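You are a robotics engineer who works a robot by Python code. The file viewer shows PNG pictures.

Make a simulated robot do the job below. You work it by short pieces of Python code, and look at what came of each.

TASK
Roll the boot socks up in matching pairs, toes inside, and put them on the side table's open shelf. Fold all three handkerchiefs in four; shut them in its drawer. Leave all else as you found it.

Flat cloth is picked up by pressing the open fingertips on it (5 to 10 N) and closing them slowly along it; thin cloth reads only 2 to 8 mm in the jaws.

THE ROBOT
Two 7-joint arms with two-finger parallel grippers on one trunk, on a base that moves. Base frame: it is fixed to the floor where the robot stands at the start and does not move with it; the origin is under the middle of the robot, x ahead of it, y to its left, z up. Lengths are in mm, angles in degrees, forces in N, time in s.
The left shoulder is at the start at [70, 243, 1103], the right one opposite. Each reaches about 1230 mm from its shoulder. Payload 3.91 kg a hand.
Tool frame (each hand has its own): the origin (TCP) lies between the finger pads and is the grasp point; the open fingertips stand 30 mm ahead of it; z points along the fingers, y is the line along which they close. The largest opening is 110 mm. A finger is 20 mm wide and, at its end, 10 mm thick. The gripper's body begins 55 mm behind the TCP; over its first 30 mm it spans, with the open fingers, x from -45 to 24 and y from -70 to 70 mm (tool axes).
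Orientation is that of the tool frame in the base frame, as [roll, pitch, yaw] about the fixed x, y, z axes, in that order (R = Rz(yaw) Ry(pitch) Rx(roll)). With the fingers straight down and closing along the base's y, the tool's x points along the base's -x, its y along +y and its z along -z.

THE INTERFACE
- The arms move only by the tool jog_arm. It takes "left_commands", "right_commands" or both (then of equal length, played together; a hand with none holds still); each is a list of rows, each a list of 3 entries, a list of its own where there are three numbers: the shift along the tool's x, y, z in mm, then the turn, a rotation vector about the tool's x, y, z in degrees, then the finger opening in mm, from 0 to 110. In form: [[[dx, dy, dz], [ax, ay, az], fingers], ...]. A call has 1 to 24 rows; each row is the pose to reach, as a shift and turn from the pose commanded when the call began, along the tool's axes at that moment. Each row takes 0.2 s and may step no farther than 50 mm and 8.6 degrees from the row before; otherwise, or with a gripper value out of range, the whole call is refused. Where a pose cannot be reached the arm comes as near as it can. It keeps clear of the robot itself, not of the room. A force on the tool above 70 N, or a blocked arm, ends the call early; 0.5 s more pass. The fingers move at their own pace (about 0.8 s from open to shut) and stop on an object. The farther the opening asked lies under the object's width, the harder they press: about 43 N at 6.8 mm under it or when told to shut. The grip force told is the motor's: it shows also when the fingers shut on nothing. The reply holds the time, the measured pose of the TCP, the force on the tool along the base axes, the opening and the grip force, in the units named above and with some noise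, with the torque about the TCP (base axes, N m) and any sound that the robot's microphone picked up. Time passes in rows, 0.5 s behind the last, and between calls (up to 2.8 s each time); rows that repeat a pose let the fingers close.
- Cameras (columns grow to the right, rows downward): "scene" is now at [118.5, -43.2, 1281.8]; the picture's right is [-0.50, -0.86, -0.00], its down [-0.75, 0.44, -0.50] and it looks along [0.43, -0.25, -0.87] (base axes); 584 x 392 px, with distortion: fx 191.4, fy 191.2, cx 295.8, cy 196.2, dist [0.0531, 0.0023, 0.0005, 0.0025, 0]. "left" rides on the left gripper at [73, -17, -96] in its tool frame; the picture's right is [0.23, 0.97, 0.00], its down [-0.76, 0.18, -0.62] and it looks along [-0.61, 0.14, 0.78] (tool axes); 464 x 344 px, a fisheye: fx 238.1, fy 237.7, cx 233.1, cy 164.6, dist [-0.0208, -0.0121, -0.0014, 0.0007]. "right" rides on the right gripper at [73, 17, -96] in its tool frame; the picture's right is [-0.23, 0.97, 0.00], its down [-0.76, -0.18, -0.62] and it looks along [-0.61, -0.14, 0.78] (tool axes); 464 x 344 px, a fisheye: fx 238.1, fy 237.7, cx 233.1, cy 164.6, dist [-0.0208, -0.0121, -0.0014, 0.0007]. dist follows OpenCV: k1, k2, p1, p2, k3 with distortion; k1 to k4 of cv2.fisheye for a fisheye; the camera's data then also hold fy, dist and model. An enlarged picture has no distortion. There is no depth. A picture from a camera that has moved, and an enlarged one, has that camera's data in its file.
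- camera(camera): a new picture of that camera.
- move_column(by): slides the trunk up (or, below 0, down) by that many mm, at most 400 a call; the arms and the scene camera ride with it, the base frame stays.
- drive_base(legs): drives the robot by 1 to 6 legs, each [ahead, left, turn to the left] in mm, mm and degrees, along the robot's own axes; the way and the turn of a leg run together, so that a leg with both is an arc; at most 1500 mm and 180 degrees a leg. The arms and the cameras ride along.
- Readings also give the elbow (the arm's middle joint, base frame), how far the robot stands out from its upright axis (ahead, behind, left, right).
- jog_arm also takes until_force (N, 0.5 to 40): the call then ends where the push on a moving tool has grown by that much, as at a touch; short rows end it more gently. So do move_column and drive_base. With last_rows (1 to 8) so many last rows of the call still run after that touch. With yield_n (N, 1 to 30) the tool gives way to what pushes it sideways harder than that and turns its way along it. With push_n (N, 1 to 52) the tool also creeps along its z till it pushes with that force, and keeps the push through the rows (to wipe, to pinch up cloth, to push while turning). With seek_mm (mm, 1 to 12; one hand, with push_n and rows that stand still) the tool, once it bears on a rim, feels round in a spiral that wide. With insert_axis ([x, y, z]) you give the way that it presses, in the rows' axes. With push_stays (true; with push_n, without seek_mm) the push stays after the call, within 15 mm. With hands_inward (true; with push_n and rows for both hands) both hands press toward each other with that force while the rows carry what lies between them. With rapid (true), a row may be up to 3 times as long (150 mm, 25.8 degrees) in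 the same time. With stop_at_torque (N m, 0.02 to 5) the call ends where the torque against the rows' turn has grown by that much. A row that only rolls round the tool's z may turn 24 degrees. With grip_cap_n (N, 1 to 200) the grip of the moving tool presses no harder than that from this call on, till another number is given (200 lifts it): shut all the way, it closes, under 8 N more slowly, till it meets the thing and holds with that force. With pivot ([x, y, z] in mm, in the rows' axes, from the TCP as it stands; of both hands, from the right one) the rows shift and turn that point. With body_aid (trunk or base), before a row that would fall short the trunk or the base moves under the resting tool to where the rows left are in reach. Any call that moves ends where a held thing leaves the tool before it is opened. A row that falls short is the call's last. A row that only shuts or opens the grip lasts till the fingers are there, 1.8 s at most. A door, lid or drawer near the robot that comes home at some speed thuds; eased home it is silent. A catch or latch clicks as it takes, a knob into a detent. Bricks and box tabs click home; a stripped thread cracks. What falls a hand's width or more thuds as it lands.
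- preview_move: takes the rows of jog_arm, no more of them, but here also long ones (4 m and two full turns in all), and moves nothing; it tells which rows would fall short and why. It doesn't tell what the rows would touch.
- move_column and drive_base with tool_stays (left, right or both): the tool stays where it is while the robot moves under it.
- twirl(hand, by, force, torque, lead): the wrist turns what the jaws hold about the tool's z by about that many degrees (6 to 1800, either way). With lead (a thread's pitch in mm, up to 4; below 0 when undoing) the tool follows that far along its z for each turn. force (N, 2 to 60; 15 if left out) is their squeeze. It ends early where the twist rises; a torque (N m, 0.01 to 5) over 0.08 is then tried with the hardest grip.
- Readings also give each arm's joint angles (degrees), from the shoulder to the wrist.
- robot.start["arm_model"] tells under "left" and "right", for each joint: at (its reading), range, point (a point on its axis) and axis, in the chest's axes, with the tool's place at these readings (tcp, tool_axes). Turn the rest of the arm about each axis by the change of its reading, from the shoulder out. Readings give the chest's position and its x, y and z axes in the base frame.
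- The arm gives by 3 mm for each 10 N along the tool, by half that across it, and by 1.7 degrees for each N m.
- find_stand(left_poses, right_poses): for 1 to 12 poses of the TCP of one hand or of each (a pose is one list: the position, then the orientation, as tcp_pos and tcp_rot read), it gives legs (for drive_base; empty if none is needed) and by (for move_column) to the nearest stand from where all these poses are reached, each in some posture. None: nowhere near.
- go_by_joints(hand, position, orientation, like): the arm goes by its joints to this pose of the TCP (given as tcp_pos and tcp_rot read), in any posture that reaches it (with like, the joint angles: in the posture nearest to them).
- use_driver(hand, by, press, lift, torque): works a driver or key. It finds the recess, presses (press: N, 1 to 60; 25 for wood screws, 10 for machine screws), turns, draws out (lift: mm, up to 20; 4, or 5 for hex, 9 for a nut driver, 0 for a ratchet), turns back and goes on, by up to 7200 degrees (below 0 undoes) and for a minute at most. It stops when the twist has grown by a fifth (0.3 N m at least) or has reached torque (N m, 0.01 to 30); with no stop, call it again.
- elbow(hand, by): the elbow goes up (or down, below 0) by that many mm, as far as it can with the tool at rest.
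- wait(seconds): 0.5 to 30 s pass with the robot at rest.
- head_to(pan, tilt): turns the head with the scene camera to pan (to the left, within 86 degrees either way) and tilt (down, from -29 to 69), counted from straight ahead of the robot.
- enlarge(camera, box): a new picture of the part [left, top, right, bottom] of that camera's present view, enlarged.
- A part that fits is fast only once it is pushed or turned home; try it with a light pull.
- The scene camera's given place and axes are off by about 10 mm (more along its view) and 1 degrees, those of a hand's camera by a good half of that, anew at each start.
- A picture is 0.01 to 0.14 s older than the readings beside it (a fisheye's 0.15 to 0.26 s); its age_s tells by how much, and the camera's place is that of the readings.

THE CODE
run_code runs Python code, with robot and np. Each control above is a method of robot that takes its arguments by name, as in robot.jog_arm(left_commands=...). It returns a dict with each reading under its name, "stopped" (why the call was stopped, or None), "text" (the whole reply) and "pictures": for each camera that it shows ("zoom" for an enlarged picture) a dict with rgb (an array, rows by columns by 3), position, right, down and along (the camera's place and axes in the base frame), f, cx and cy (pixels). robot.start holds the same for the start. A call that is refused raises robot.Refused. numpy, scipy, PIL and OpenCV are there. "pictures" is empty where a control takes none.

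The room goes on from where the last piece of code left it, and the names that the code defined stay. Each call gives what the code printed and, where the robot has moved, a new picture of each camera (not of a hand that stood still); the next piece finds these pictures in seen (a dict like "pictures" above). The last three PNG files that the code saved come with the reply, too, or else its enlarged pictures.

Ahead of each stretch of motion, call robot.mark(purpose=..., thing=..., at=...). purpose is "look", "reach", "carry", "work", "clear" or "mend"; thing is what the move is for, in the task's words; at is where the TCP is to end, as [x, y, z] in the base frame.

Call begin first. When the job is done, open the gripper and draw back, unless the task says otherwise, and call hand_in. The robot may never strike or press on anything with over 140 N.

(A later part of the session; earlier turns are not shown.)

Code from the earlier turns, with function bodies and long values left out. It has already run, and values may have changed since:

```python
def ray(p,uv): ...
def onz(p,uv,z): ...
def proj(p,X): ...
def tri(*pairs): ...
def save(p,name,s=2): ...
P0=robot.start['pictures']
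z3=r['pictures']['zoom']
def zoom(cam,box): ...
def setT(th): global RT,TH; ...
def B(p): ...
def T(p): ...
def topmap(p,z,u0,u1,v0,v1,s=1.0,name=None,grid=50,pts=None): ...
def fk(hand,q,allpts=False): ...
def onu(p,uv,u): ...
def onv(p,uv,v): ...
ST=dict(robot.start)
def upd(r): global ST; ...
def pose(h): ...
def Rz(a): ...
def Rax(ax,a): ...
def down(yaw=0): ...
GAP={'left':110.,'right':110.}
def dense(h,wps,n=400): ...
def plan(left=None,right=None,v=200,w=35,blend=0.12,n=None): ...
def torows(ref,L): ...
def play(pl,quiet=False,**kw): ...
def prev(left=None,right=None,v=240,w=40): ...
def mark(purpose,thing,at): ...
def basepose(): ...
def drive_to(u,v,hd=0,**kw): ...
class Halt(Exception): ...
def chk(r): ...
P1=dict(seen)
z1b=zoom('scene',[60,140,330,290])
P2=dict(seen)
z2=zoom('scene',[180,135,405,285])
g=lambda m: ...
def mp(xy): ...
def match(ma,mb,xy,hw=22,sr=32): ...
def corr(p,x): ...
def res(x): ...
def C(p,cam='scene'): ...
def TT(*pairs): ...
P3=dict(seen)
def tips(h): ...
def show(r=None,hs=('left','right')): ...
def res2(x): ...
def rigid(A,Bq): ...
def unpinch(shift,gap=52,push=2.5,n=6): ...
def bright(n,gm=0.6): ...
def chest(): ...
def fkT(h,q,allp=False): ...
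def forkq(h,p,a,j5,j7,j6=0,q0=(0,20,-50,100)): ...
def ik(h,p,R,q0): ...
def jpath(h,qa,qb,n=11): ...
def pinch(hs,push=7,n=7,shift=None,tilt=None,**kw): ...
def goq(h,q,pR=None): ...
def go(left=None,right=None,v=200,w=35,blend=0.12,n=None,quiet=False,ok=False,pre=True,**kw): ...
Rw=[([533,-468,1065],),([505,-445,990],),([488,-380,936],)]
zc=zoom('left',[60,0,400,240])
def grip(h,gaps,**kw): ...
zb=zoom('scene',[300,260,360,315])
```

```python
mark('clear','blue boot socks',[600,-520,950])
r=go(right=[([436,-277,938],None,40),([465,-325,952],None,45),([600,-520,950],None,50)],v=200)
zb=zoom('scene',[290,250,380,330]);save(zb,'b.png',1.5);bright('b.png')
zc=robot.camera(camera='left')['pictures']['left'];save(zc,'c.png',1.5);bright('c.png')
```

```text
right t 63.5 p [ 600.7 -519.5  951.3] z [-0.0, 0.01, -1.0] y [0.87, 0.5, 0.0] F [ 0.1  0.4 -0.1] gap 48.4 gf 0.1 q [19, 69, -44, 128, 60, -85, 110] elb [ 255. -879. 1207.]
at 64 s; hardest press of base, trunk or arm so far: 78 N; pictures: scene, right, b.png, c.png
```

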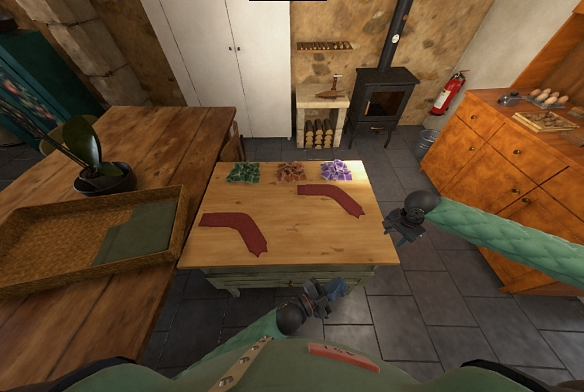

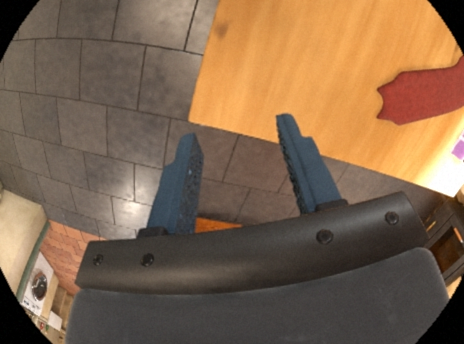

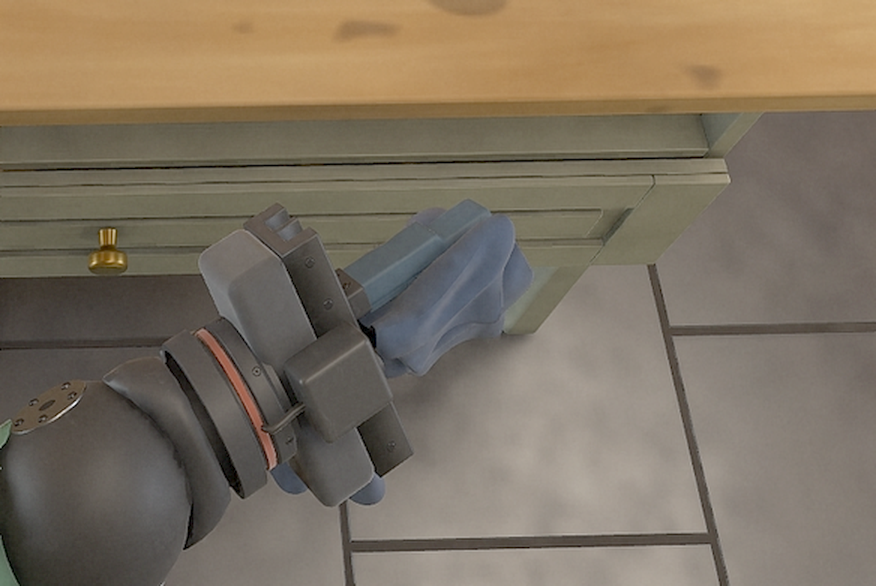

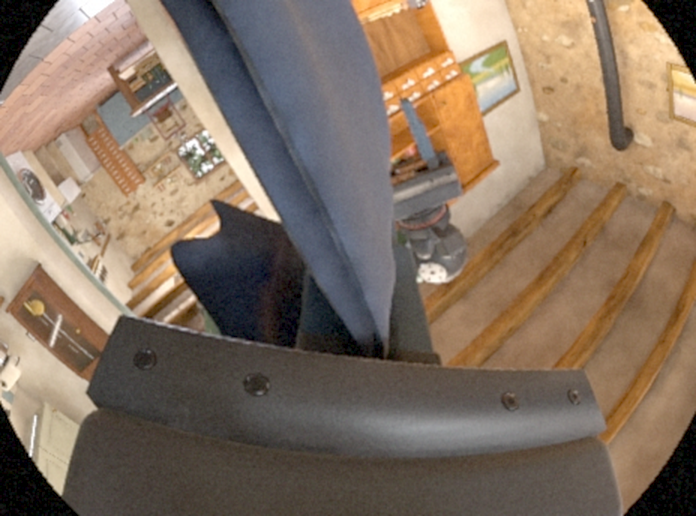

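```python
W0=pose('left');Q0=np.array(ST['left_joint angles'])
def wind_to(h,deg,W0,Q0,sg=-1):
    q=Q0.copy();f5=(abs(Q0[4])+161)/((abs(Q0[4])+161)+(abs(Q0[6])+169))
    q[4]+=sg*deg*f5;q[6]+=sg*deg*(1-f5)
    return goq(h,q,(W0[0],W0[1]@Rz(deg*(-sg if h=='left' else sg))))
mark('work','blue boot socks',W0[0])
r=wind_to('left',260,W0,Q0)
zb=zoom('scene',[290,250,380,330]);save(zb,'b.png',1.5);bright('b.png')
zc=robot.camera(camera='left')['pictures']['left'];save(zc,'c.png',1.5);bright('c.png')
```

```text
Traceback (most recent call last):
  File "code40", line 8, in <module>
    r=wind_to('left',260,W0,Q0)
  File "code40", line 6, in wind_to
    return goq(h,q,(W0[0],W0[1]@Rz(deg*(-sg if h=='left' else sg))))
  File "code34", line 4, in goq
    r=upd(robot.go_by_joints(hand=h,position=B(P).round(1).tolist(),orientation=Rot.from_matrix(RT@R).as_euler('xyz',degrees=True).round(2).tolist(),like=[float(x) for x in q]))
          ~~~~~~~~~~~~~~~~~~^^^^^^^^^^^^^^^^^^^^^^^^^^^^^^^^^^^^^^^^^^^^^^^^^^^^^^^^^^^^^^^^^^^^^^^^^^^^^^^^^^^^^^^^^^^^^^^^^^^^^^^^^^^^^^^^^^^^^^^^^^^^^^^^^^^^^^^^^^^^^^^^^^^^
Refused: it found no way there; nothing moved
at 64 s; hardest press of base, trunk or arm so far: 78 N; pictures: scene
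```

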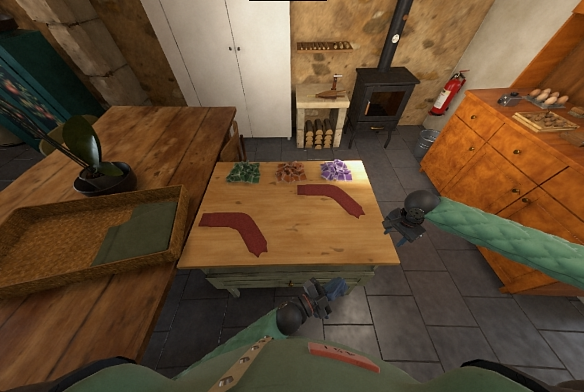

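```python
for tot in (320,480,640):
    rows=[[[0,0,0],[0,0,tot*(i+1)/24],0] for i in range(24)]
    try: print(tot,robot.preview_move(left_commands=rows)['text'])
    except robot.Refused as e: print(tot,'refused',e)
print([l for l in ST['text'].split('\n') if 'allow' in l])
```

```text
320 every row is in reach
480 refused 420.0 is not a number from -400 to 400
640 refused 426.6666666666667 is not a number from -400 to 400
["right joints allow a turn about the tool's z of: [80.0, -280.0]"]
at 64 s; hardest press of base, trunk or arm so far: 78 N; pictures: scene
```

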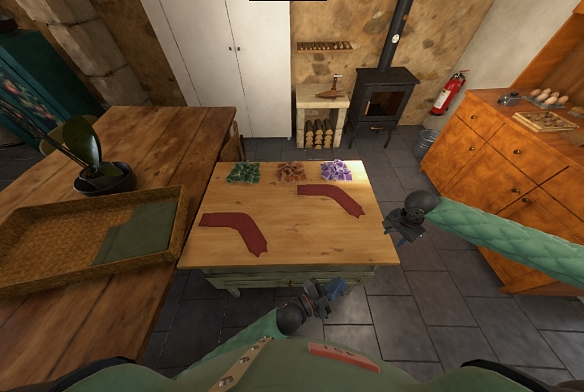

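```python
wrap=lambda a:(a+180)%360-180
for tot in (400,480,560,640,660):
    rows=[[[0,0,0],[0,0,wrap(tot*(i+1)/24)],0] for i in range(24)]
    try: print(tot,robot.preview_move(left_commands=rows)['text'])
    except robot.Refused as e: print(tot,'refused',e)
```

```text
400 left hand would fall short: row 11, 12, 13, 14, 15, 16, 17, 18, 19, 20, 21 (row 11: joint 5, 7 at its end (1 is at the shoulder); short by 1.0 mm and 166.0 degrees; another posture of the arm reaches the last pose; with body_aid the robot looks for a place from which the rows are in reach)
480 left hand would fall short: row 9, 10, 11, 12, 13, 14, 15, 16, 17, 18 (row 9: joint 5, 7 at its end (1 is at the shoulder); short by 1.0 mm and 170.0 degrees; another posture of the arm reaches the last pose; with body_aid the robot looks for a place from which the rows are in reach)
560 left hand would fall short: row 8, 9, 10, 11, 12, 13, 14, 15, 24 (row 8: joint 5, 7 at its end (1 is at the shoulder); short by 1.0 mm and 163.0 degrees; another posture of the arm reaches the last pose; with body_aid the robot looks for a place from which the rows are in reach)
640 left hand would fall short: row 7, 8, 9, 10, 11, 12, 13, 21, 22, 23, 24 (row 7: joint 5, 7 at its end (1 is at the shoulder); short by 2.0 mm and 163.0 degrees; another posture of the arm reaches the last pose; with body_aid the robot looks for a place from which the rows are in reach)
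660 left hand would fall short: row 7, 8, 9, 10, 11, 12, 13, 20, 21, 22, 23, 24 (row 7: joint 5, 7 at its end (1 is at the shoulder); short by 2.0 mm and 157.0 degrees; another posture of the arm reaches the last pose; with body_aid the robot looks for a place from which the rows are in reach)
at 64 s; hardest press of base, trunk or arm so far: 78 N; pictures: scene
```

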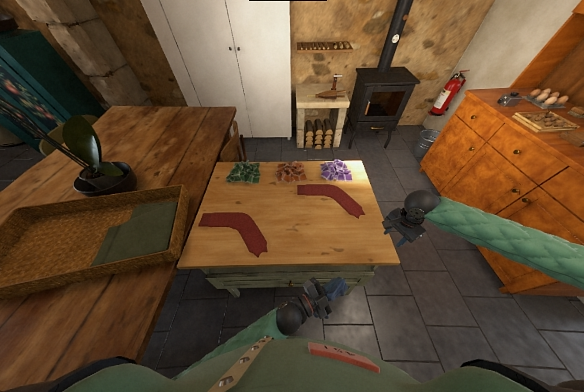

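```python
print(robot.preview_move(left_commands=[[[0,0,0],[0,0,399*(i+1)/24],0] for i in range(24)])['text'])
def roll(h,deg,step=18,shift=(0,0,0)):
    n=int(np.ceil(abs(deg)/step))+1
    w=np.ones(n);w[0]=w[-1]=0.5;c=np.cumsum(w)/w.sum()
    rows=[[(np.array(shift)*x).round(2).tolist(),[0,0,round(float(deg*x),2)],GAP[h]] for x in c]
    r=upd(robot.jog_arm(**{h+'_commands':rows}));show(r,(h,));print([l for l in r['text'].split('\n') if 'allow' in l]);chk(r);return r
mark('work','blue boot socks',W0[0])
r=roll('left',270)
zb=zoom('scene',[290,250,380,330]);save(zb,'b.png',1.5);bright('b.png')
zc=robot.camera(camera='left')['pictures']['left'];save(zc,'c.png',1.5);bright('c.png')
```

```text
every row is in reach
left t 68.1 p [ 443.4 -283.2  881.3] z [0.5, -0.86, 0.01] y [0.54, 0.3, -0.79] F [-0.2 -0.4 -1.6] gap 4.1 gf 43.3 q [-12, 26, -55, 119, 20, 0, 37] elb [ 90. 314. 911.]
["left joints allow a turn about the tool's z of: [360.0, -280.0]"]
at 69 s; hardest press of base, trunk or arm so far: 78 N; pictures: scene, left, b.png, c.png
```

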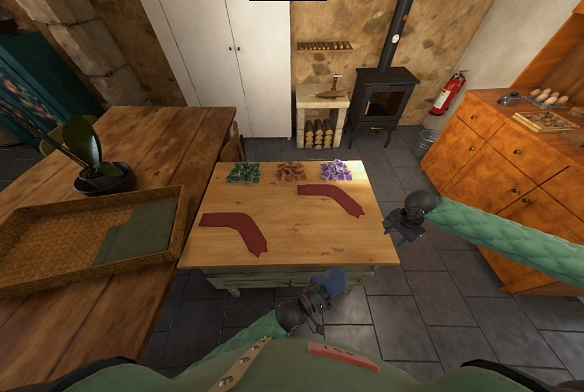

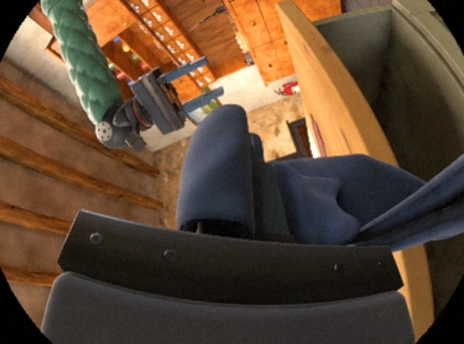

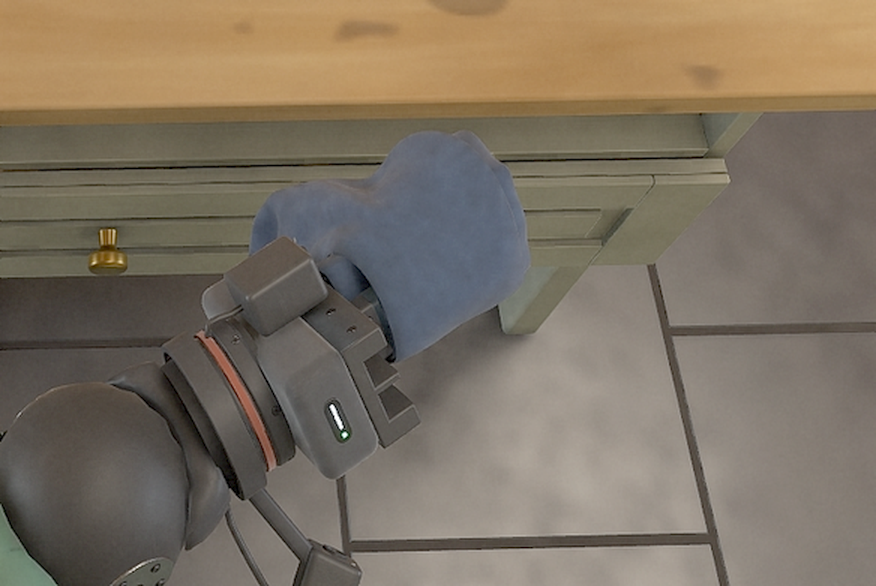

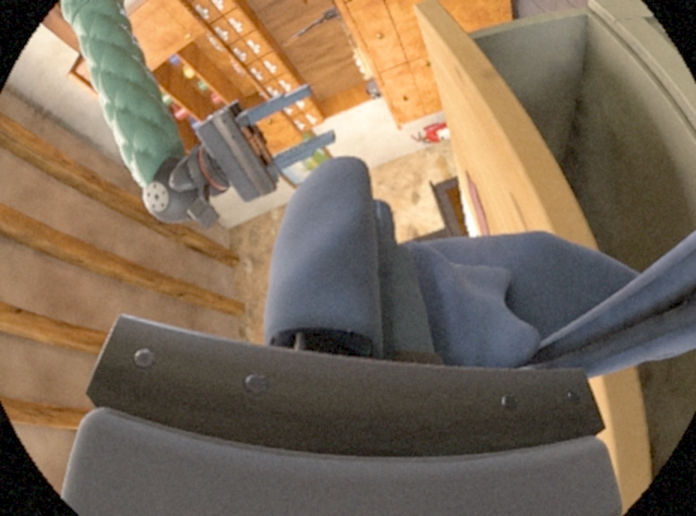

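```python
r=roll('left',140)
zb=zoom('scene',[290,250,380,330]);save(zb,'b.png',1.5);bright('b.png')
zc=robot.camera(camera='left')['pictures']['left'];save(zc,'c.png',1.5);bright('c.png')
```

```text
left t 71.0 p [ 444.5 -283.   880.8] z [0.5, -0.87, 0.01] y [0.02, 0.03, 1.0] F [ 0.  -0.1 -1.5] gap 4.1 gf 43.3 q [-12, 26, -55, 119, -50, 1, -34] elb [ 91. 313. 910.]
["left joints allow a turn about the tool's z of: [250.0, -360.0]"]
at 72 s; hardest press of base, trunk or arm so far: 78 N; pictures: scene, left, b.png, c.png
```

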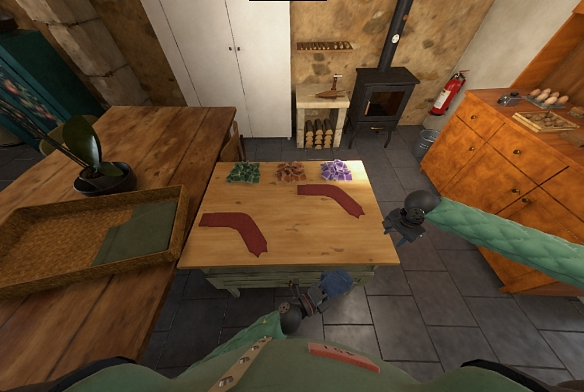

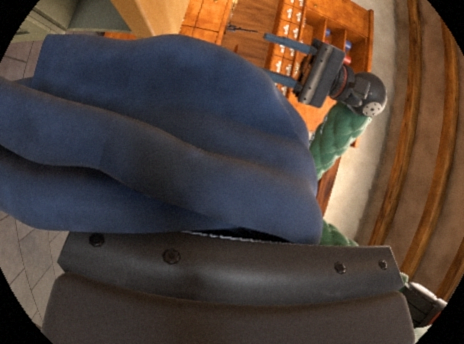

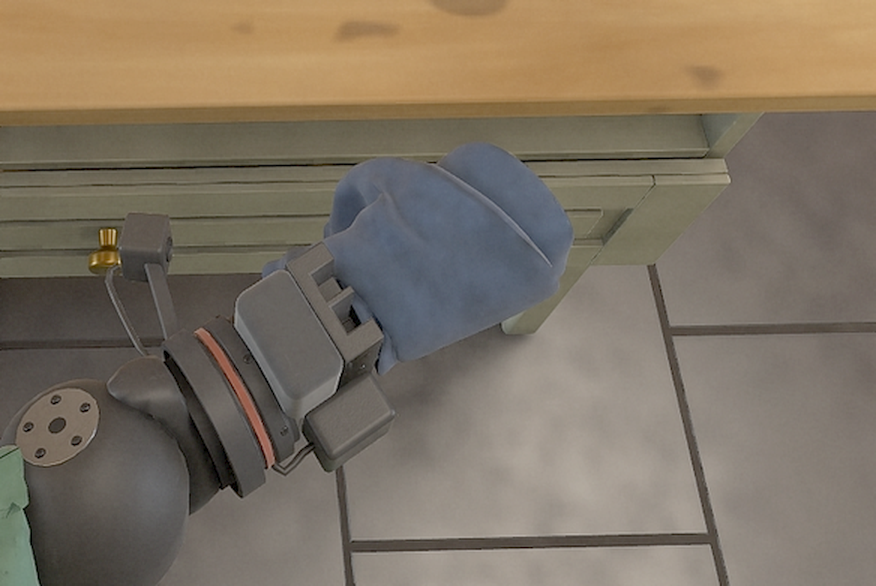

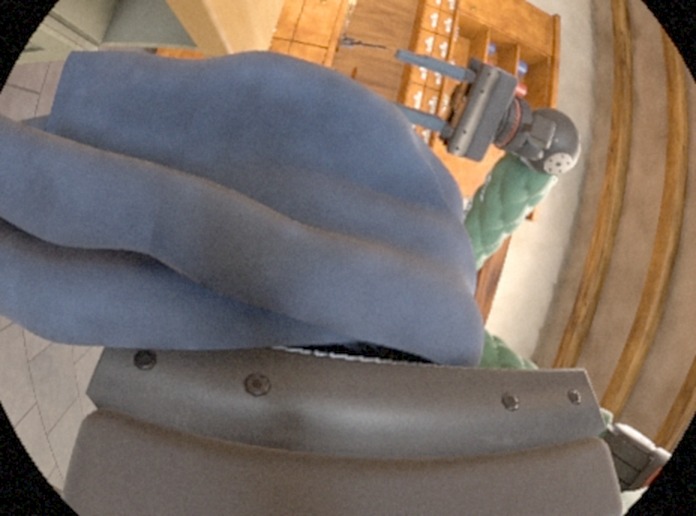

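```python
r=roll('left',130)
zb=zoom('scene',[290,250,380,330]);save(zb,'b.png',1.5);bright('b.png')
zc=robot.camera(camera='left')['pictures']['left'];save(zc,'c.png',1.5);bright('c.png')
```

```text
left t 75.8 p [ 444.7 -282.7  880.7] z [0.5, -0.86, 0.01] y [-0.68, -0.4, -0.61] F [-0.2 -0.3 -1.7] gap 4.1 gf 43.1 q [0, 31, -69, 119, -88, -12, -120] elb [184. 355. 925.]
["left joints allow a turn about the tool's z of: [50.0, -360.0]"]
at 76 s; hardest press of base, trunk or arm so far: 78 N; pictures: scene, left, b.png, c.png
```

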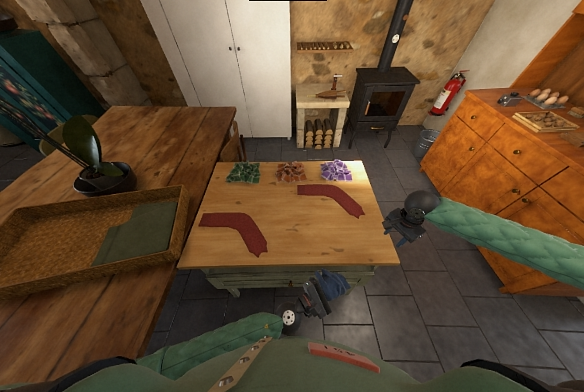

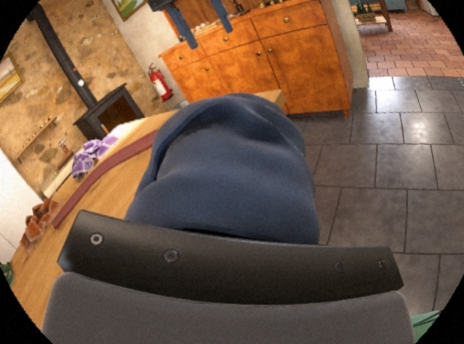

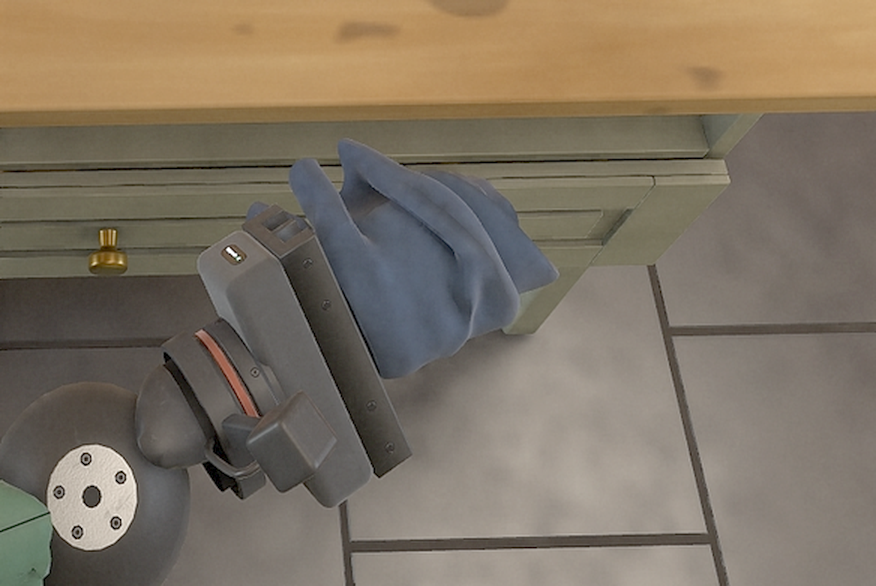

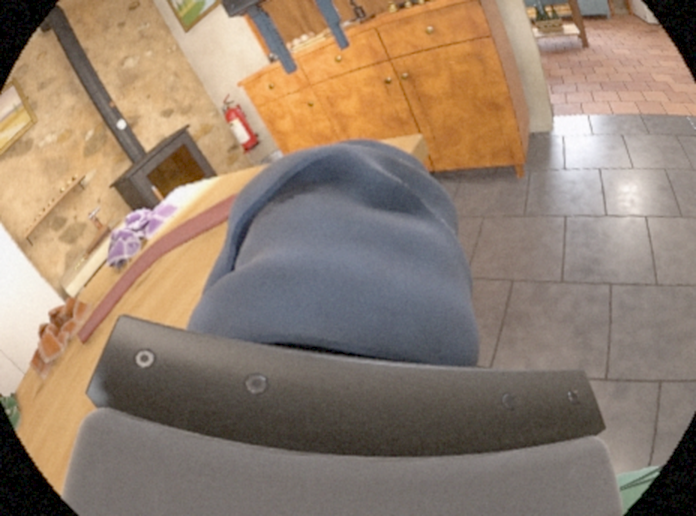

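```python
zb=zoom('scene',[305,262,355,305]);save(zb,'b.png',2);bright('b.png')
zc=zoom('left',[90,60,350,270]);save(zc,'c.png',1.5);bright('c.png')
p,R=pose('left');print(p,np.round(R,2).tolist())
for q in ([0,0,0],[0,0,30],[0,0,-55]): print(proj(C(zb),B(p+R@q))*2)
print(ray(C(zb),(150,60)))
```

```text
[ 444.7 -282.7  880.7] [[-0.54, -0.68, 0.5], [-0.3, -0.4, -0.86], [0.79, -0.61, 0.01]]
[[668.9 412.3]]
[[791.4 329.1]]
[[435.2 571.1]]
(array([ 173.5, -223.4, 1606.5]), array([ 0.3, -0.2, -0.9]))
at 76 s; hardest press of base, trunk or arm so far: 78 N; pictures: b.png, c.png
```

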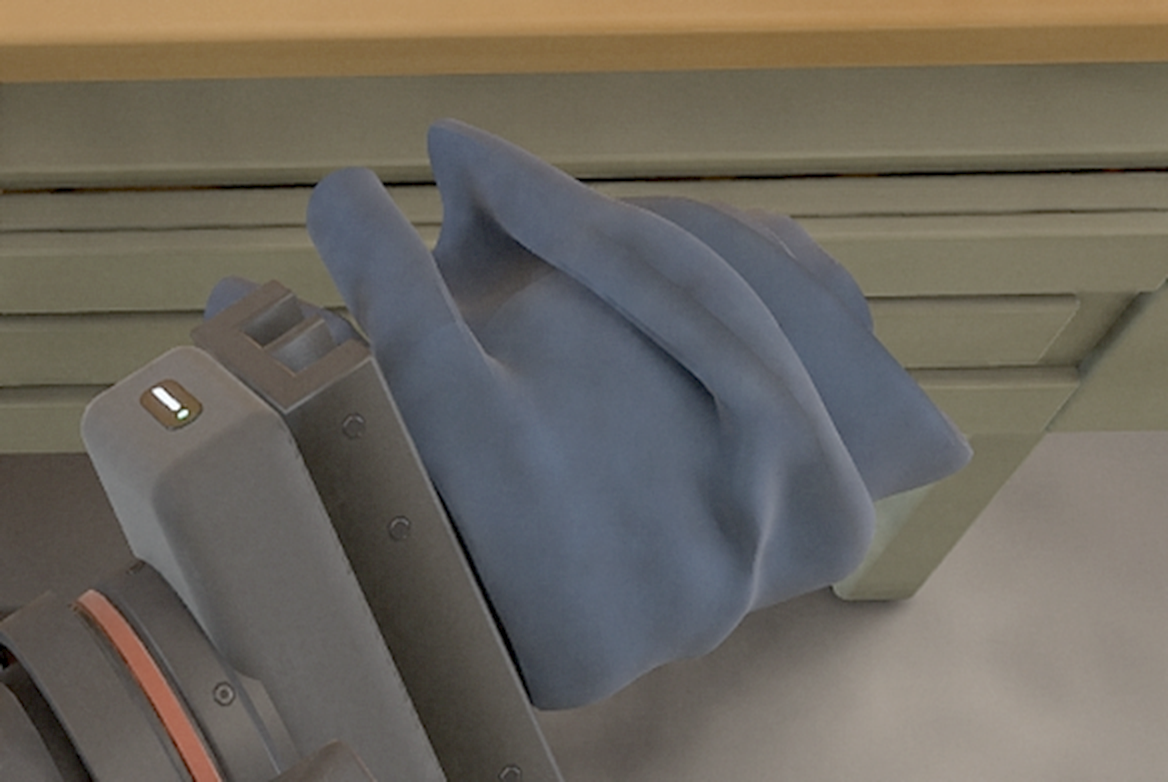

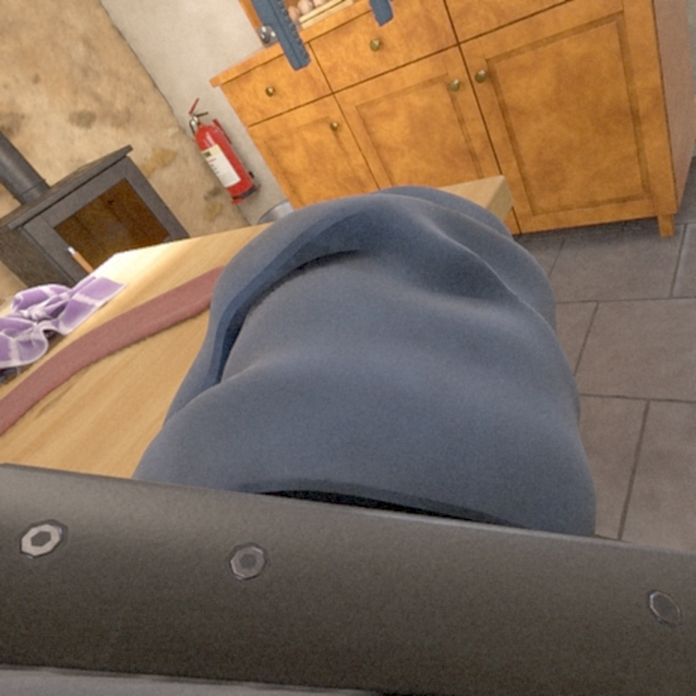

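```python
zs=zoom('scene',[345,262,385,292]);save(zs,'a.png',1.5);bright('a.png')
im=P3['right']['rgb'][70:190,210:330];save(im,'b.png',7);bright('b.png')
im=P2['right']['rgb'][100:220,210:330];save(im,'c.png',7);bright('c.png')
```

```text
at 76 s; hardest press of base, trunk or arm so far: 78 N; pictures: a.png, b.png, c.png
```

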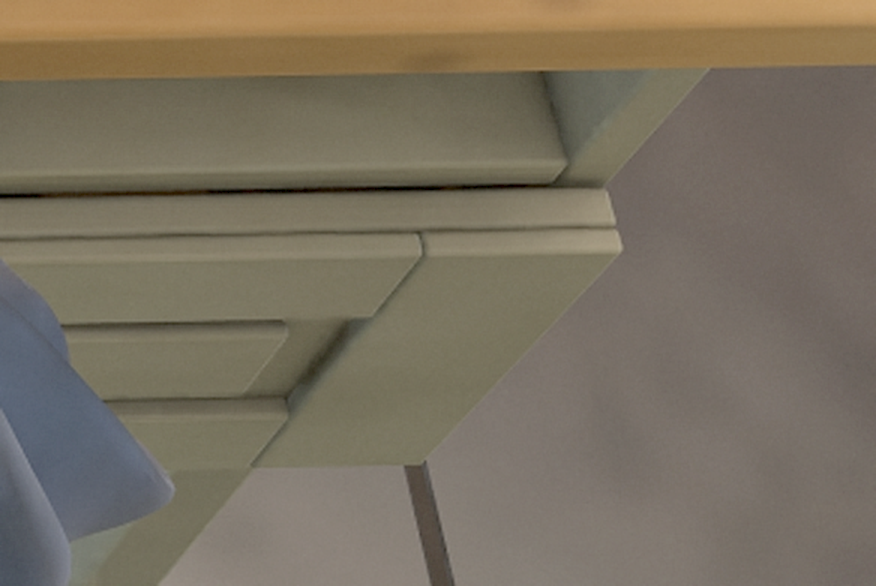

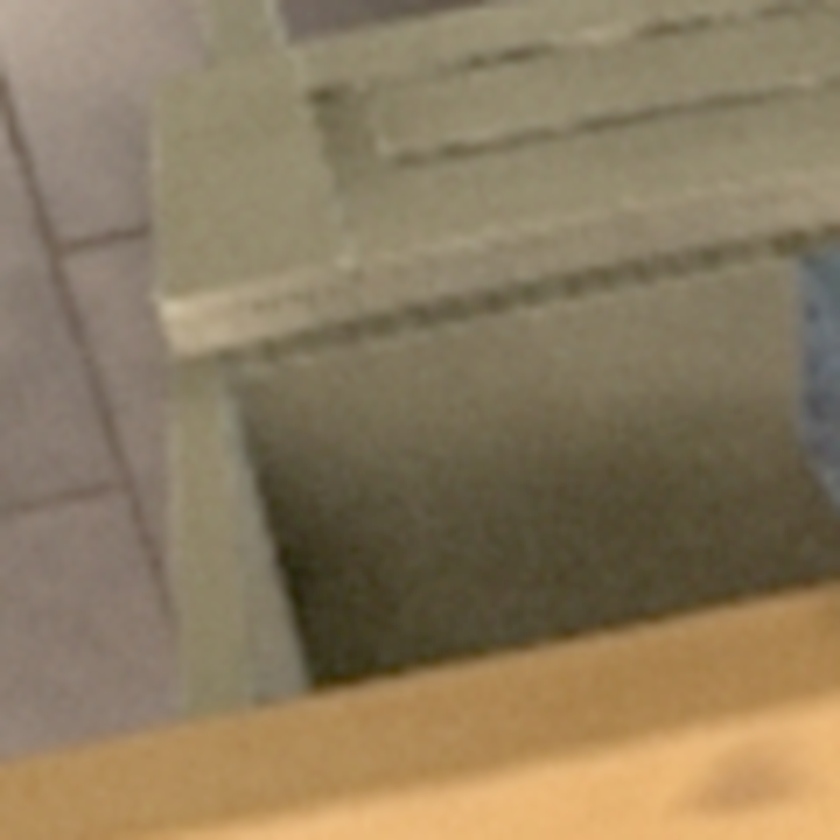

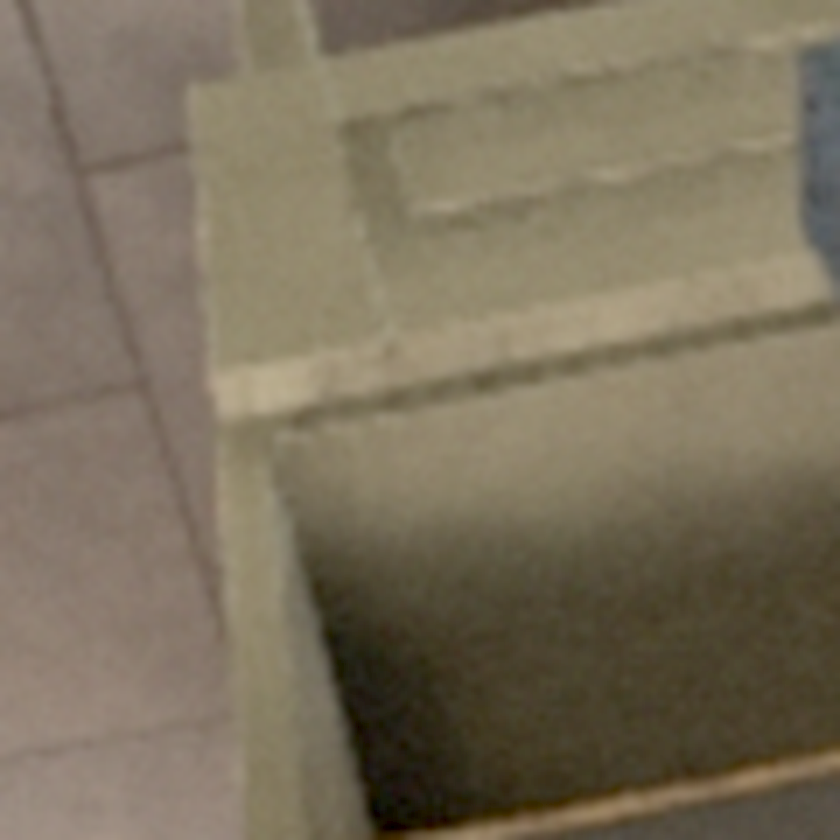

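```python
a3=lambda x,y:(C(P3['right'],'right'),(210+x/7-.5,70+y/7-.5));a2=lambda x,y:(C(P2['right'],'right'),(210+x/7-.5,100+y/7-.5));as_=lambda x,y:(C(zs),(x/1.5,y/1.5))
print('shelf corner',TT(a3(228,372),a2(276,442),as_(567,162)))
print('drawer top front corner',TT(a3(160,303),a2(215,378),as_(622,250),(C(z1b),(550,88))))
print('drawer top rear corner',TT(a3(176,358),a2(220,420),as_(607,190)))
print('drawer bottom corner',TT(a3(155,85),a2(190,88),as_(425,461),(C(P1['right'],'right'),(242,183))))
print('table underside',TT((C(P3['right'],'right'),(205,181)),(C(z2),(551,286))))
print('knob',TT((C(P1['left'],'left'),(259,209)),(C(P0['right'],'right'),(321,166)),(C(z3),(292,224)),(C(P2['left'],'left'),(245,104))))
```

```text
shelf corner (array([ 607.7, -553.6,  553.9]), [0.9, 0.8, 0.6])
drawer top front corner (array([ 589.9, -567.8,  539.6]), [1.4, 1.1, 1.3, 2.2])
drawer top rear corner (array([ 605.7, -568.9,  540.3]), [0.6, 1.7, 1.6])
drawer bottom corner (array([ 591.8, -571.2,  330.8]), [1.0, 2.1, 0.8, 2.5])
table underside (array([ 554.7, -591.2,  766. ]), [0.9, 0.9])
knob (array([ 560.4, -118.8,  459.9]), [1.9, 2.0, 2.3, 1.2])
at 76 s; hardest press of base, trunk or arm so far: 78 N; pictures: none, as the robot has not moved
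```

```python
def toolR(yaw,pitch,roll):
    # roll 0 = camera up, jaws level; positive = clockwise seen from behind
    R0=np.array([[0,0,1.],[0,-1,0],[1,0,0]])   # x up, y right, z ahead
    return Rz(yaw)@Rax([0,1,0],pitch)@R0@Rz(roll)
BOX={'top':([551,-597,750],[1245,362,780]),'case':([590,-571,330],[1230,330,554]),'sideL':([597,310,554],[1230,330,750]),'sideR':([605,-571,554],[1230,-553,750]),'dining':([-900,368,715],[2000,1400,775]),'basket':([250,365,775],[950,1200,870])}
def dbox(P,b):
    lo,hi=np.array(b[0]),np.array(b[1]);P=np.atleast_2d(P);d=np.maximum(lo-P,P-hi)
    return np.where((d<0).all(1),d.max(1),np.linalg.norm(np.maximum(d,0),axis=1))
HULL=np.array([[x,y,z] for x in(-26,24) for y in(-70,0,70) for z in(-55,-100)]+[[-46,y,z] for y in(-22,22) for z in(-58,-100)]+[[95,y,z] for y in (-37,37) for z in(-75,-118)])
def clear(h,q,boxes=None):
    P,R,pts=fkT(h,q,True);seg=lambda a,b:a+np.linspace(0,1,25)[:,None]*(b-a)
    parts={'upper':(seg(pts[1],pts[3]),62),'fore':(seg(pts[4],pts[5]),50),'wrist':(pts[5],55),'hand':(P+HULL@R.T,0)}
    o=[(round(float(dbox(x,b).min()-r_)),k,n) for k,(x,r_) in parts.items() for n,b in (boxes or BOX).items()]
    return sorted(o)[:2],pts
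def sim(h,wps,q=None,every=3,**kw):
    pl=plan(**{h:wps},**kw)[h];q=np.array(ST[h+'_joint angles'] if q is None else q,float)
    for i,(p,R,g_) in enumerate(pl):
        q=ik(h,p,R,q)
        if i%every==0 or i==len(pl)-1:
            c,pts=clear(h,q);print(i,p.round(),q.round().astype(int).tolist(),'elb',pts[3].round(),c,'err',np.linalg.norm(fkT(h,q)[0]-p).round())
    return q
print(np.round(toolR(-60,0,38),2).tolist())
Lw=[([455,-230,790],toolR(-50,10,38)),([490,-140,670],toolR(-38,20,38)),([545,-80,612],toolR(-35,22,38)),([690,70,604],toolR(-35,22,38))]
q=sim('left',Lw)
```

```text
[[-0.53, -0.68, 0.5], [-0.31, -0.39, -0.87], [0.79, -0.62, 0.0]]
0 [ 446. -278.  873.] [0, 31, -69, 118, -85, -13, -122] elb [186. 356. 924.] [(22, 'upper', 'basket'), (87, 'upper', 'dining')] err 0.0
3 [ 458. -225.  785.] [-3, 34, -68, 113, -76, -20, -129] elb [167. 374. 934.] [(42, 'upper', 'basket'), (80, 'hand', 'top')] err 0.0
6 [ 483. -159.  696.] [-5, 34, -64, 106, -75, -24, -125] elb [153. 382. 939.] [(57, 'upper', 'basket'), (58, 'hand', 'top')] err 0.0
9 [536. -90. 626.] [-3, 35, -61, 97, -80, -23, -114] elb [168. 387. 941.] [(36, 'fore', 'basket'), (47, 'upper', 'basket')] err 0.0
12 [612. -11. 608.] [3, 39, -61, 91, -89, -19, -98] elb [212. 415. 962.] [(-12, 'fore', 'basket'), (17, 'hand', 'top')] err 0.0
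15 [684.  63. 604.] [12, 43, -66, 85, -100, -19, -77] elb [274. 445. 994.] [(-50, 'fore', 'basket'), (8, 'fore', 'top')] err 0.0
16 [690.  70. 604.] [13, 43, -67, 84, -101, -19, -75] elb [280. 447. 998.] [(-51, 'fore', 'basket'), (3, 'fore', 'top')] err 0.0
at 76 s; hardest press of base, trunk or arm so far: 78 N; pictures: none, as the robot has not moved
```

```python
print([T(onz(C(P2['scene']),uv,865)).round() for uv in [(185,228),(100,242),(0,258)]])
BOX['basket']=([480,350,775],[950,1200,870])
for yaw,pit in((-35,22),(-25,20)):
    print(yaw,pit)
    Lw=[([460,-290,790],toolR(-50,10,38)),([490,-290,670],toolR(yaw,pit,38)),([550,-270,612],toolR(yaw,pit,38)),([690,-150,604],toolR(yaw,pit,38))]
    q=sim('left',Lw)
```

```text
[array([582., 344., 865.]), array([521., 650., 865.]), array([466., 941., 865.])]
-35 22
0 [ 446. -283.  872.] [0, 31, -69, 118, -83, -13, -124] elb [189. 351. 922.] [(86, 'upper', 'dining'), (118, 'hand', 'top')] err 0.0
3 [ 465. -290.  772.] [1, 27, -72, 109, -68, -25, -137] elb [190. 316. 905.] [(71, 'hand', 'top'), (78, 'upper', 'dining')] err 0.0
6 [ 500. -286.  667.] [0, 21, -69, 96, -64, -32, -136] elb [182. 263. 886.] [(50, 'hand', 'top'), (91, 'upper', 'dining')] err 0.0
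9 [ 577. -246.  612.] [3, 20, -66, 87, -68, -26, -127] elb [219. 259. 887.] [(26, 'hand', 'top'), (69, 'hand', 'case')] err 0.0
12 [ 663. -173.  606.] [8, 24, -62, 84, -69, -19, -121] elb [259. 291. 903.] [(10, 'hand', 'top'), (17, 'hand', 'case')] err 0.0
14 [ 690. -150.  604.] [9, 25, -61, 82, -71, -17, -119] elb [270. 298. 907.] [(11, 'hand', 'top'), (12, 'hand', 'case')] err 0.0
-25 20
0 [ 446. -283.  871.] [0, 31, -69, 118, -83, -13, -124] elb [189. 351. 922.] [(86, 'upper', 'dining'), (118, 'hand', 'top')] err 0.0
3 [ 465. -290.  770.] [-1, 26, -71, 108, -70, -27, -136] elb [179. 309. 902.] [(73, 'hand', 'top'), (78, 'upper', 'dining')] err 0.0
6 [ 494. -288.  677.] [-5, 18, -66, 96, -72, -38, -132] elb [145. 238. 879.] [(66, 'hand', 'top'), (105, 'upper', 'dining')] err 0.0
9 [ 570. -252.  613.] [0, 17, -63, 86, -74, -35, -123] elb [189. 228. 877.] [(33, 'hand', 'top'), (82, 'hand', 'case')] err 0.0
12 [ 660. -176.  606.] [5, 21, -60, 83, -72, -29, -118] elb [237. 266. 891.] [(12, 'hand', 'top'), (17, 'hand', 'case')] err 0.0
14 [ 690. -150.  604.] [7, 22, -59, 82, -73, -27, -116] elb [253. 276. 896.] [(9, 'hand', 'case'), (14, 'hand', 'top')] err 0.0
at 76 s; hardest press of base, trunk or arm so far: 78 N; pictures: none, as the robot has not moved
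```

```python
print(onu(C(zs),(10/1.5,37/1.5),560),onu(C(zs),(10/1.5,80/1.5),560))
RS=toolR(-30,20,38)
mark('carry','blue boot socks',[525,-295,618])
Lw=[([458,-292,790],toolR(-48,10,38)),([485,-305,675],RS),([525,-295,618],RS)]
r=go(Lw,v=150)
zb=zoom('scene',[290,250,360,310]);save(zb,'b.png',1.7);bright('b.png')
```

```text
[ 560.  -350.2  773.8] [ 560.  -355.1  747.7]
left t 79.0 p [ 525.6 -294.9  617.8] z [0.81, -0.48, -0.34] y [-0.58, -0.57, -0.58] F [ 0.   0.2 -1.3] gap 4.1 gf 43.0 q [-2, 16, -65, 87, -76, -33, -126] elb [168. 216. 874.]
at 79 s; hardest press of base, trunk or arm so far: 78 N; pictures: scene, left, b.png
```

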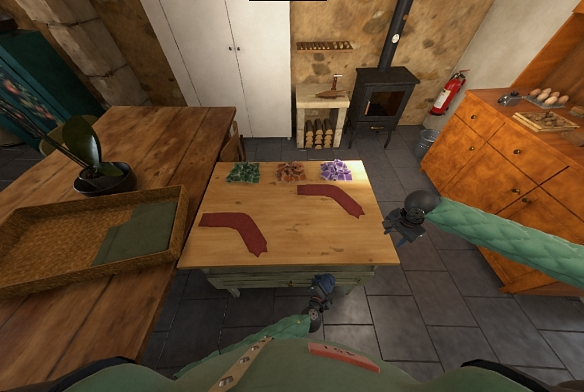

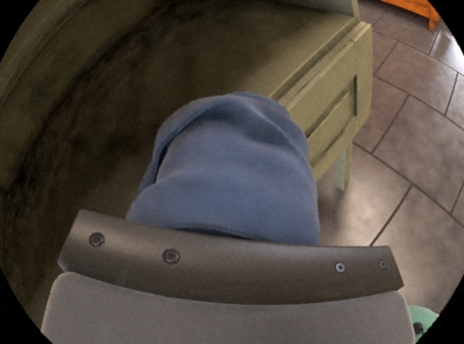

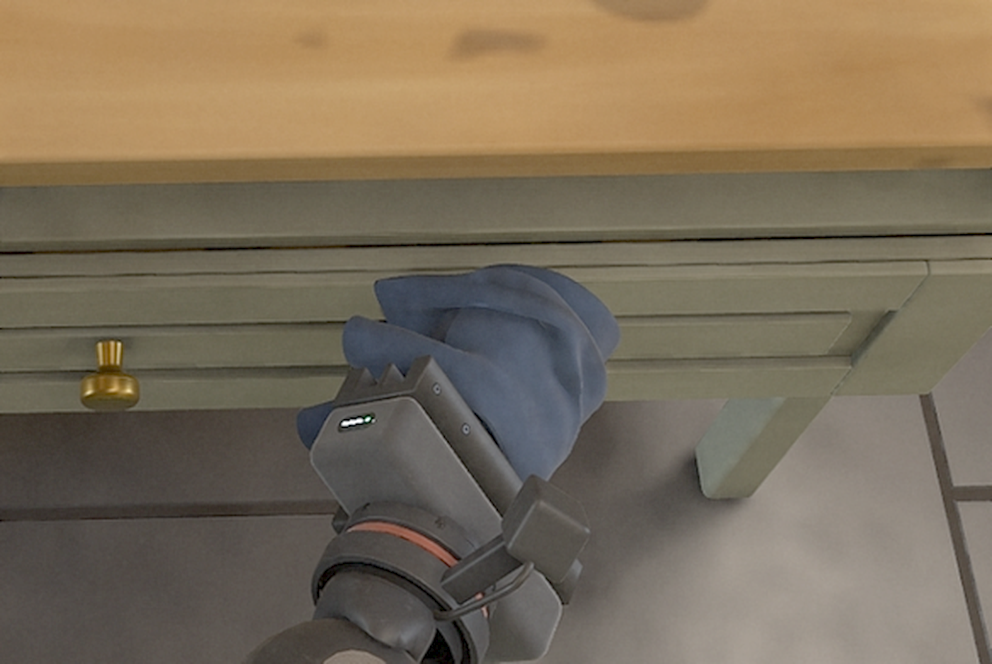

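```python
HULL=np.array([[x,y,z] for x in(-26,24) for y in(-70,0,70) for z in(-55,-100)]+[[-46,y,z] for y in(-22,22) for z in(-58,-100)])
HULL0=HULL
def sethull(h):
    global HULL
    s_=-1 if h=='left' else 1
    HULL=np.r_[HULL0,[[x,s_*y,z] for y in (0,35) for x,z in((108,-102),(90,-124),(70,-85))]]
sethull('left')
RS=toolR(-30,20,-20)
Lw=[([555,-268,611],RS),([620,-212,606],RS),([695,-145,602],RS)]
q=sim('left',Lw,v=80)
mark('carry','blue boot socks',[695,-145,600])
r=go(Lw[:2],v=80,w=40)
zb=zoom('scene',[280,245,350,305]);save(zb,'b.png',1.7);bright('b.png')
```

```text
0 [ 526. -294.  618.] [-2, 15, -65, 86, -76, -32, -124] elb [170. 213. 873.] [(64, 'hand', 'top'), (113, 'hand', 'case')] err 0.0
3 [ 536. -285.  615.] [-3, 15, -62, 86, -77, -30, -105] elb [160. 210. 873.] [(63, 'hand', 'top'), (98, 'hand', 'case')] err 0.0
6 [ 547. -276.  613.] [-4, 14, -58, 86, -79, -27, -84] elb [150. 207. 872.] [(35, 'hand', 'top'), (80, 'hand', 'case')] err 0.0
9 [ 564. -260.  610.] [-5, 14, -55, 86, -79, -24, -69] elb [148. 207. 872.] [(22, 'hand', 'top'), (64, 'hand', 'case')] err 0.0
12 [ 599. -230.  608.] [-3, 16, -54, 85, -78, -22, -67] elb [167. 224. 875.] [(12, 'hand', 'top'), (34, 'hand', 'case')] err 0.0
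15 [ 635. -198.  605.] [-1, 18, -53, 84, -77, -19, -65] elb [188. 239. 879.] [(15, 'hand', 'top'), (25, 'hand', 'case')] err 0.0
18 [ 671. -166.  603.] [1, 19, -51, 82, -78, -17, -62] elb [208. 253. 884.] [(16, 'hand', 'top'), (21, 'hand', 'case')] err 0.0
21 [ 695. -145.  602.] [3, 20, -50, 81, -79, -15, -59] elb [221. 261. 887.] [(18, 'hand', 'top'), (20, 'hand', 'case')] err 0.0
left t 82.4 p [ 619.4 -211.2  606.3] z [0.81, -0.47, -0.34] y [-0.37, -0.87, 0.32] F [ 0.1  0.2 -1.2] gap 4.1 gf 42.8 q [-2, 17, -53, 85, -78, -21, -65] elb [176. 237. 879.]
at 82 s; hardest press of base, trunk or arm so far: 78 N; pictures: scene, left, b.png
```

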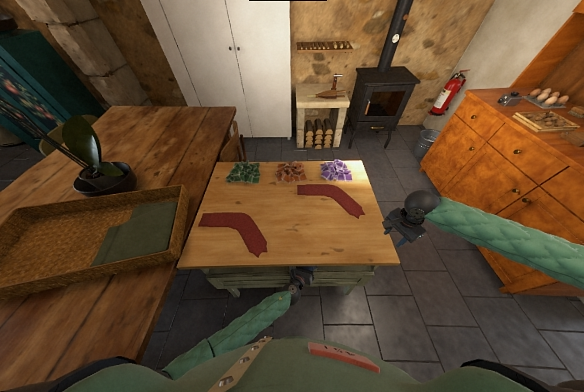

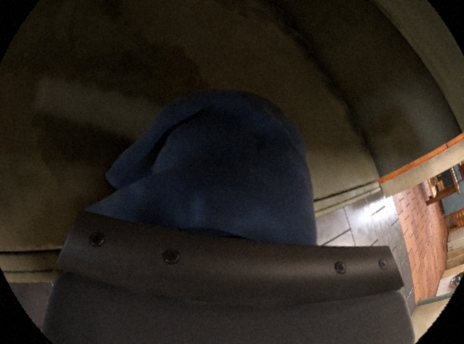

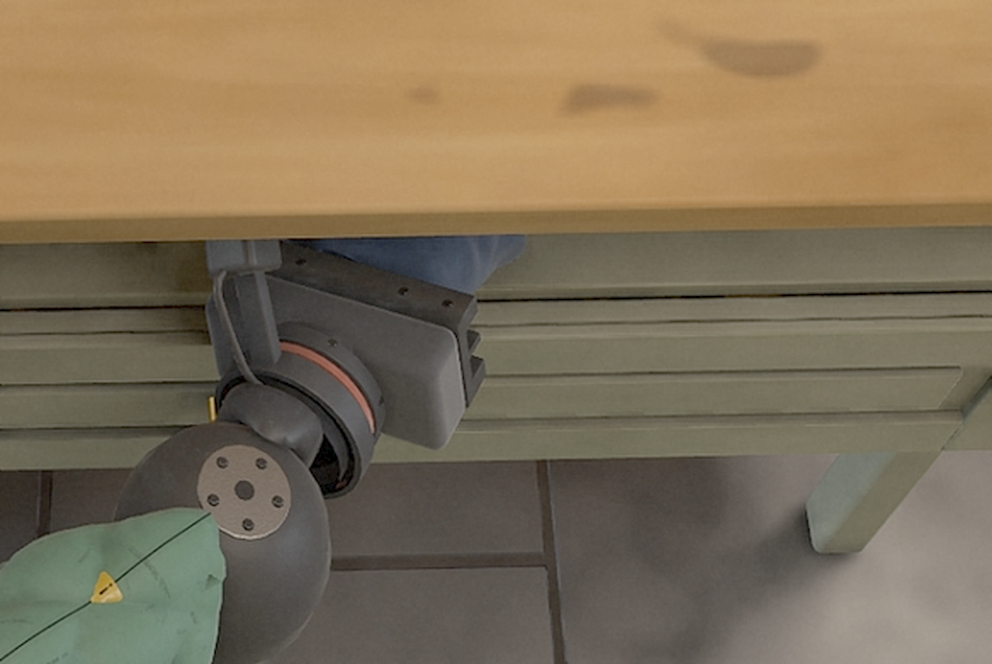

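```python
zc=zoom('left',[60,60,360,280]);save(zc,'a.png',1.3);bright('a.png',0.45)
r=go([([670,-150,603],),([700,-105,597],)],v=40,until_force=5,ok=True)
zc=zoom('left',[60,60,360,280]);save(zc,'c.png',1.3);bright('c.png',0.45)
```

```text
left t 88.8 p [ 699.5 -104.5  596.8] z [0.82, -0.46, -0.34] y [-0.36, -0.88, 0.32] F [-0.1  0.2 -1.2] gap 4.1 gf 42.9 q [2, 23, -50, 82, -85, -15, -51] elb [218. 288. 897.]
at 89 s; hardest press of base, trunk or arm so far: 78 N; pictures: scene, left, a.png, c.png
```

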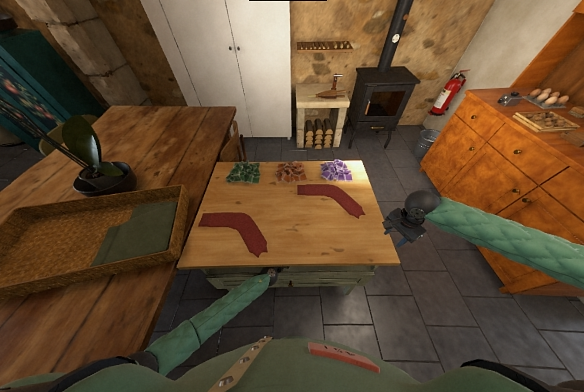

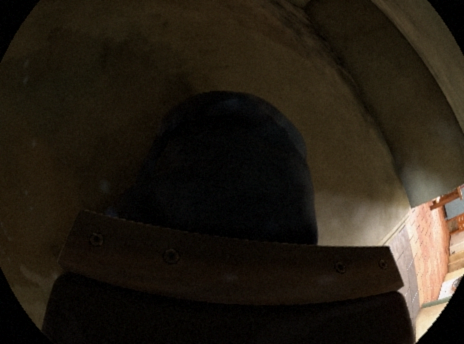

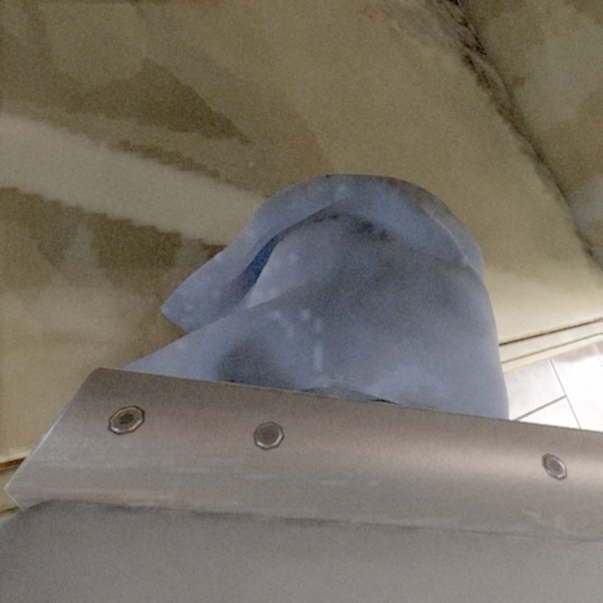

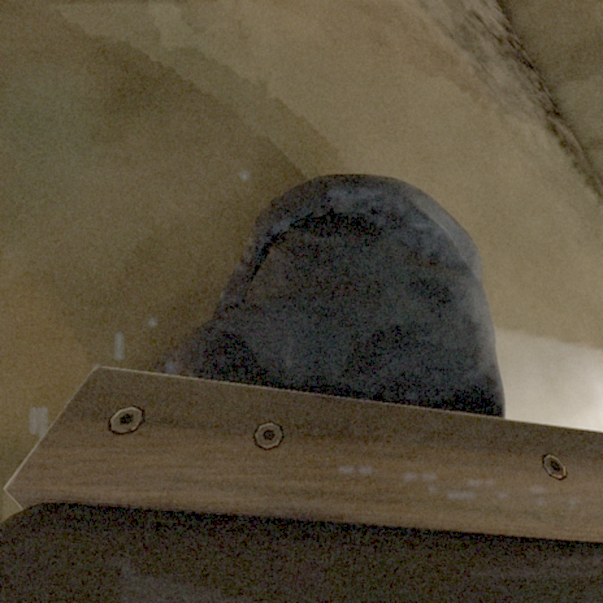

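```python
r=go([([714,-78,586],)],v=25,until_force=2.5,ok=True)
zc=zoom('left',[60,60,360,280]);save(zc,'c.png',1.3);bright('c.png',0.45)
```

```text
left t 90.9 p [713.6 -78.1 586.2] z [0.82, -0.46, -0.34] y [-0.36, -0.88, 0.32] F [-0.2 -0.4  0.3] gap 4.1 gf 43.4 q [5, 25, -51, 79, -92, -15, -41] elb [235. 304. 904.]
at 91 s; hardest press of base, trunk or arm so far: 78 N; pictures: scene, left, c.png
```

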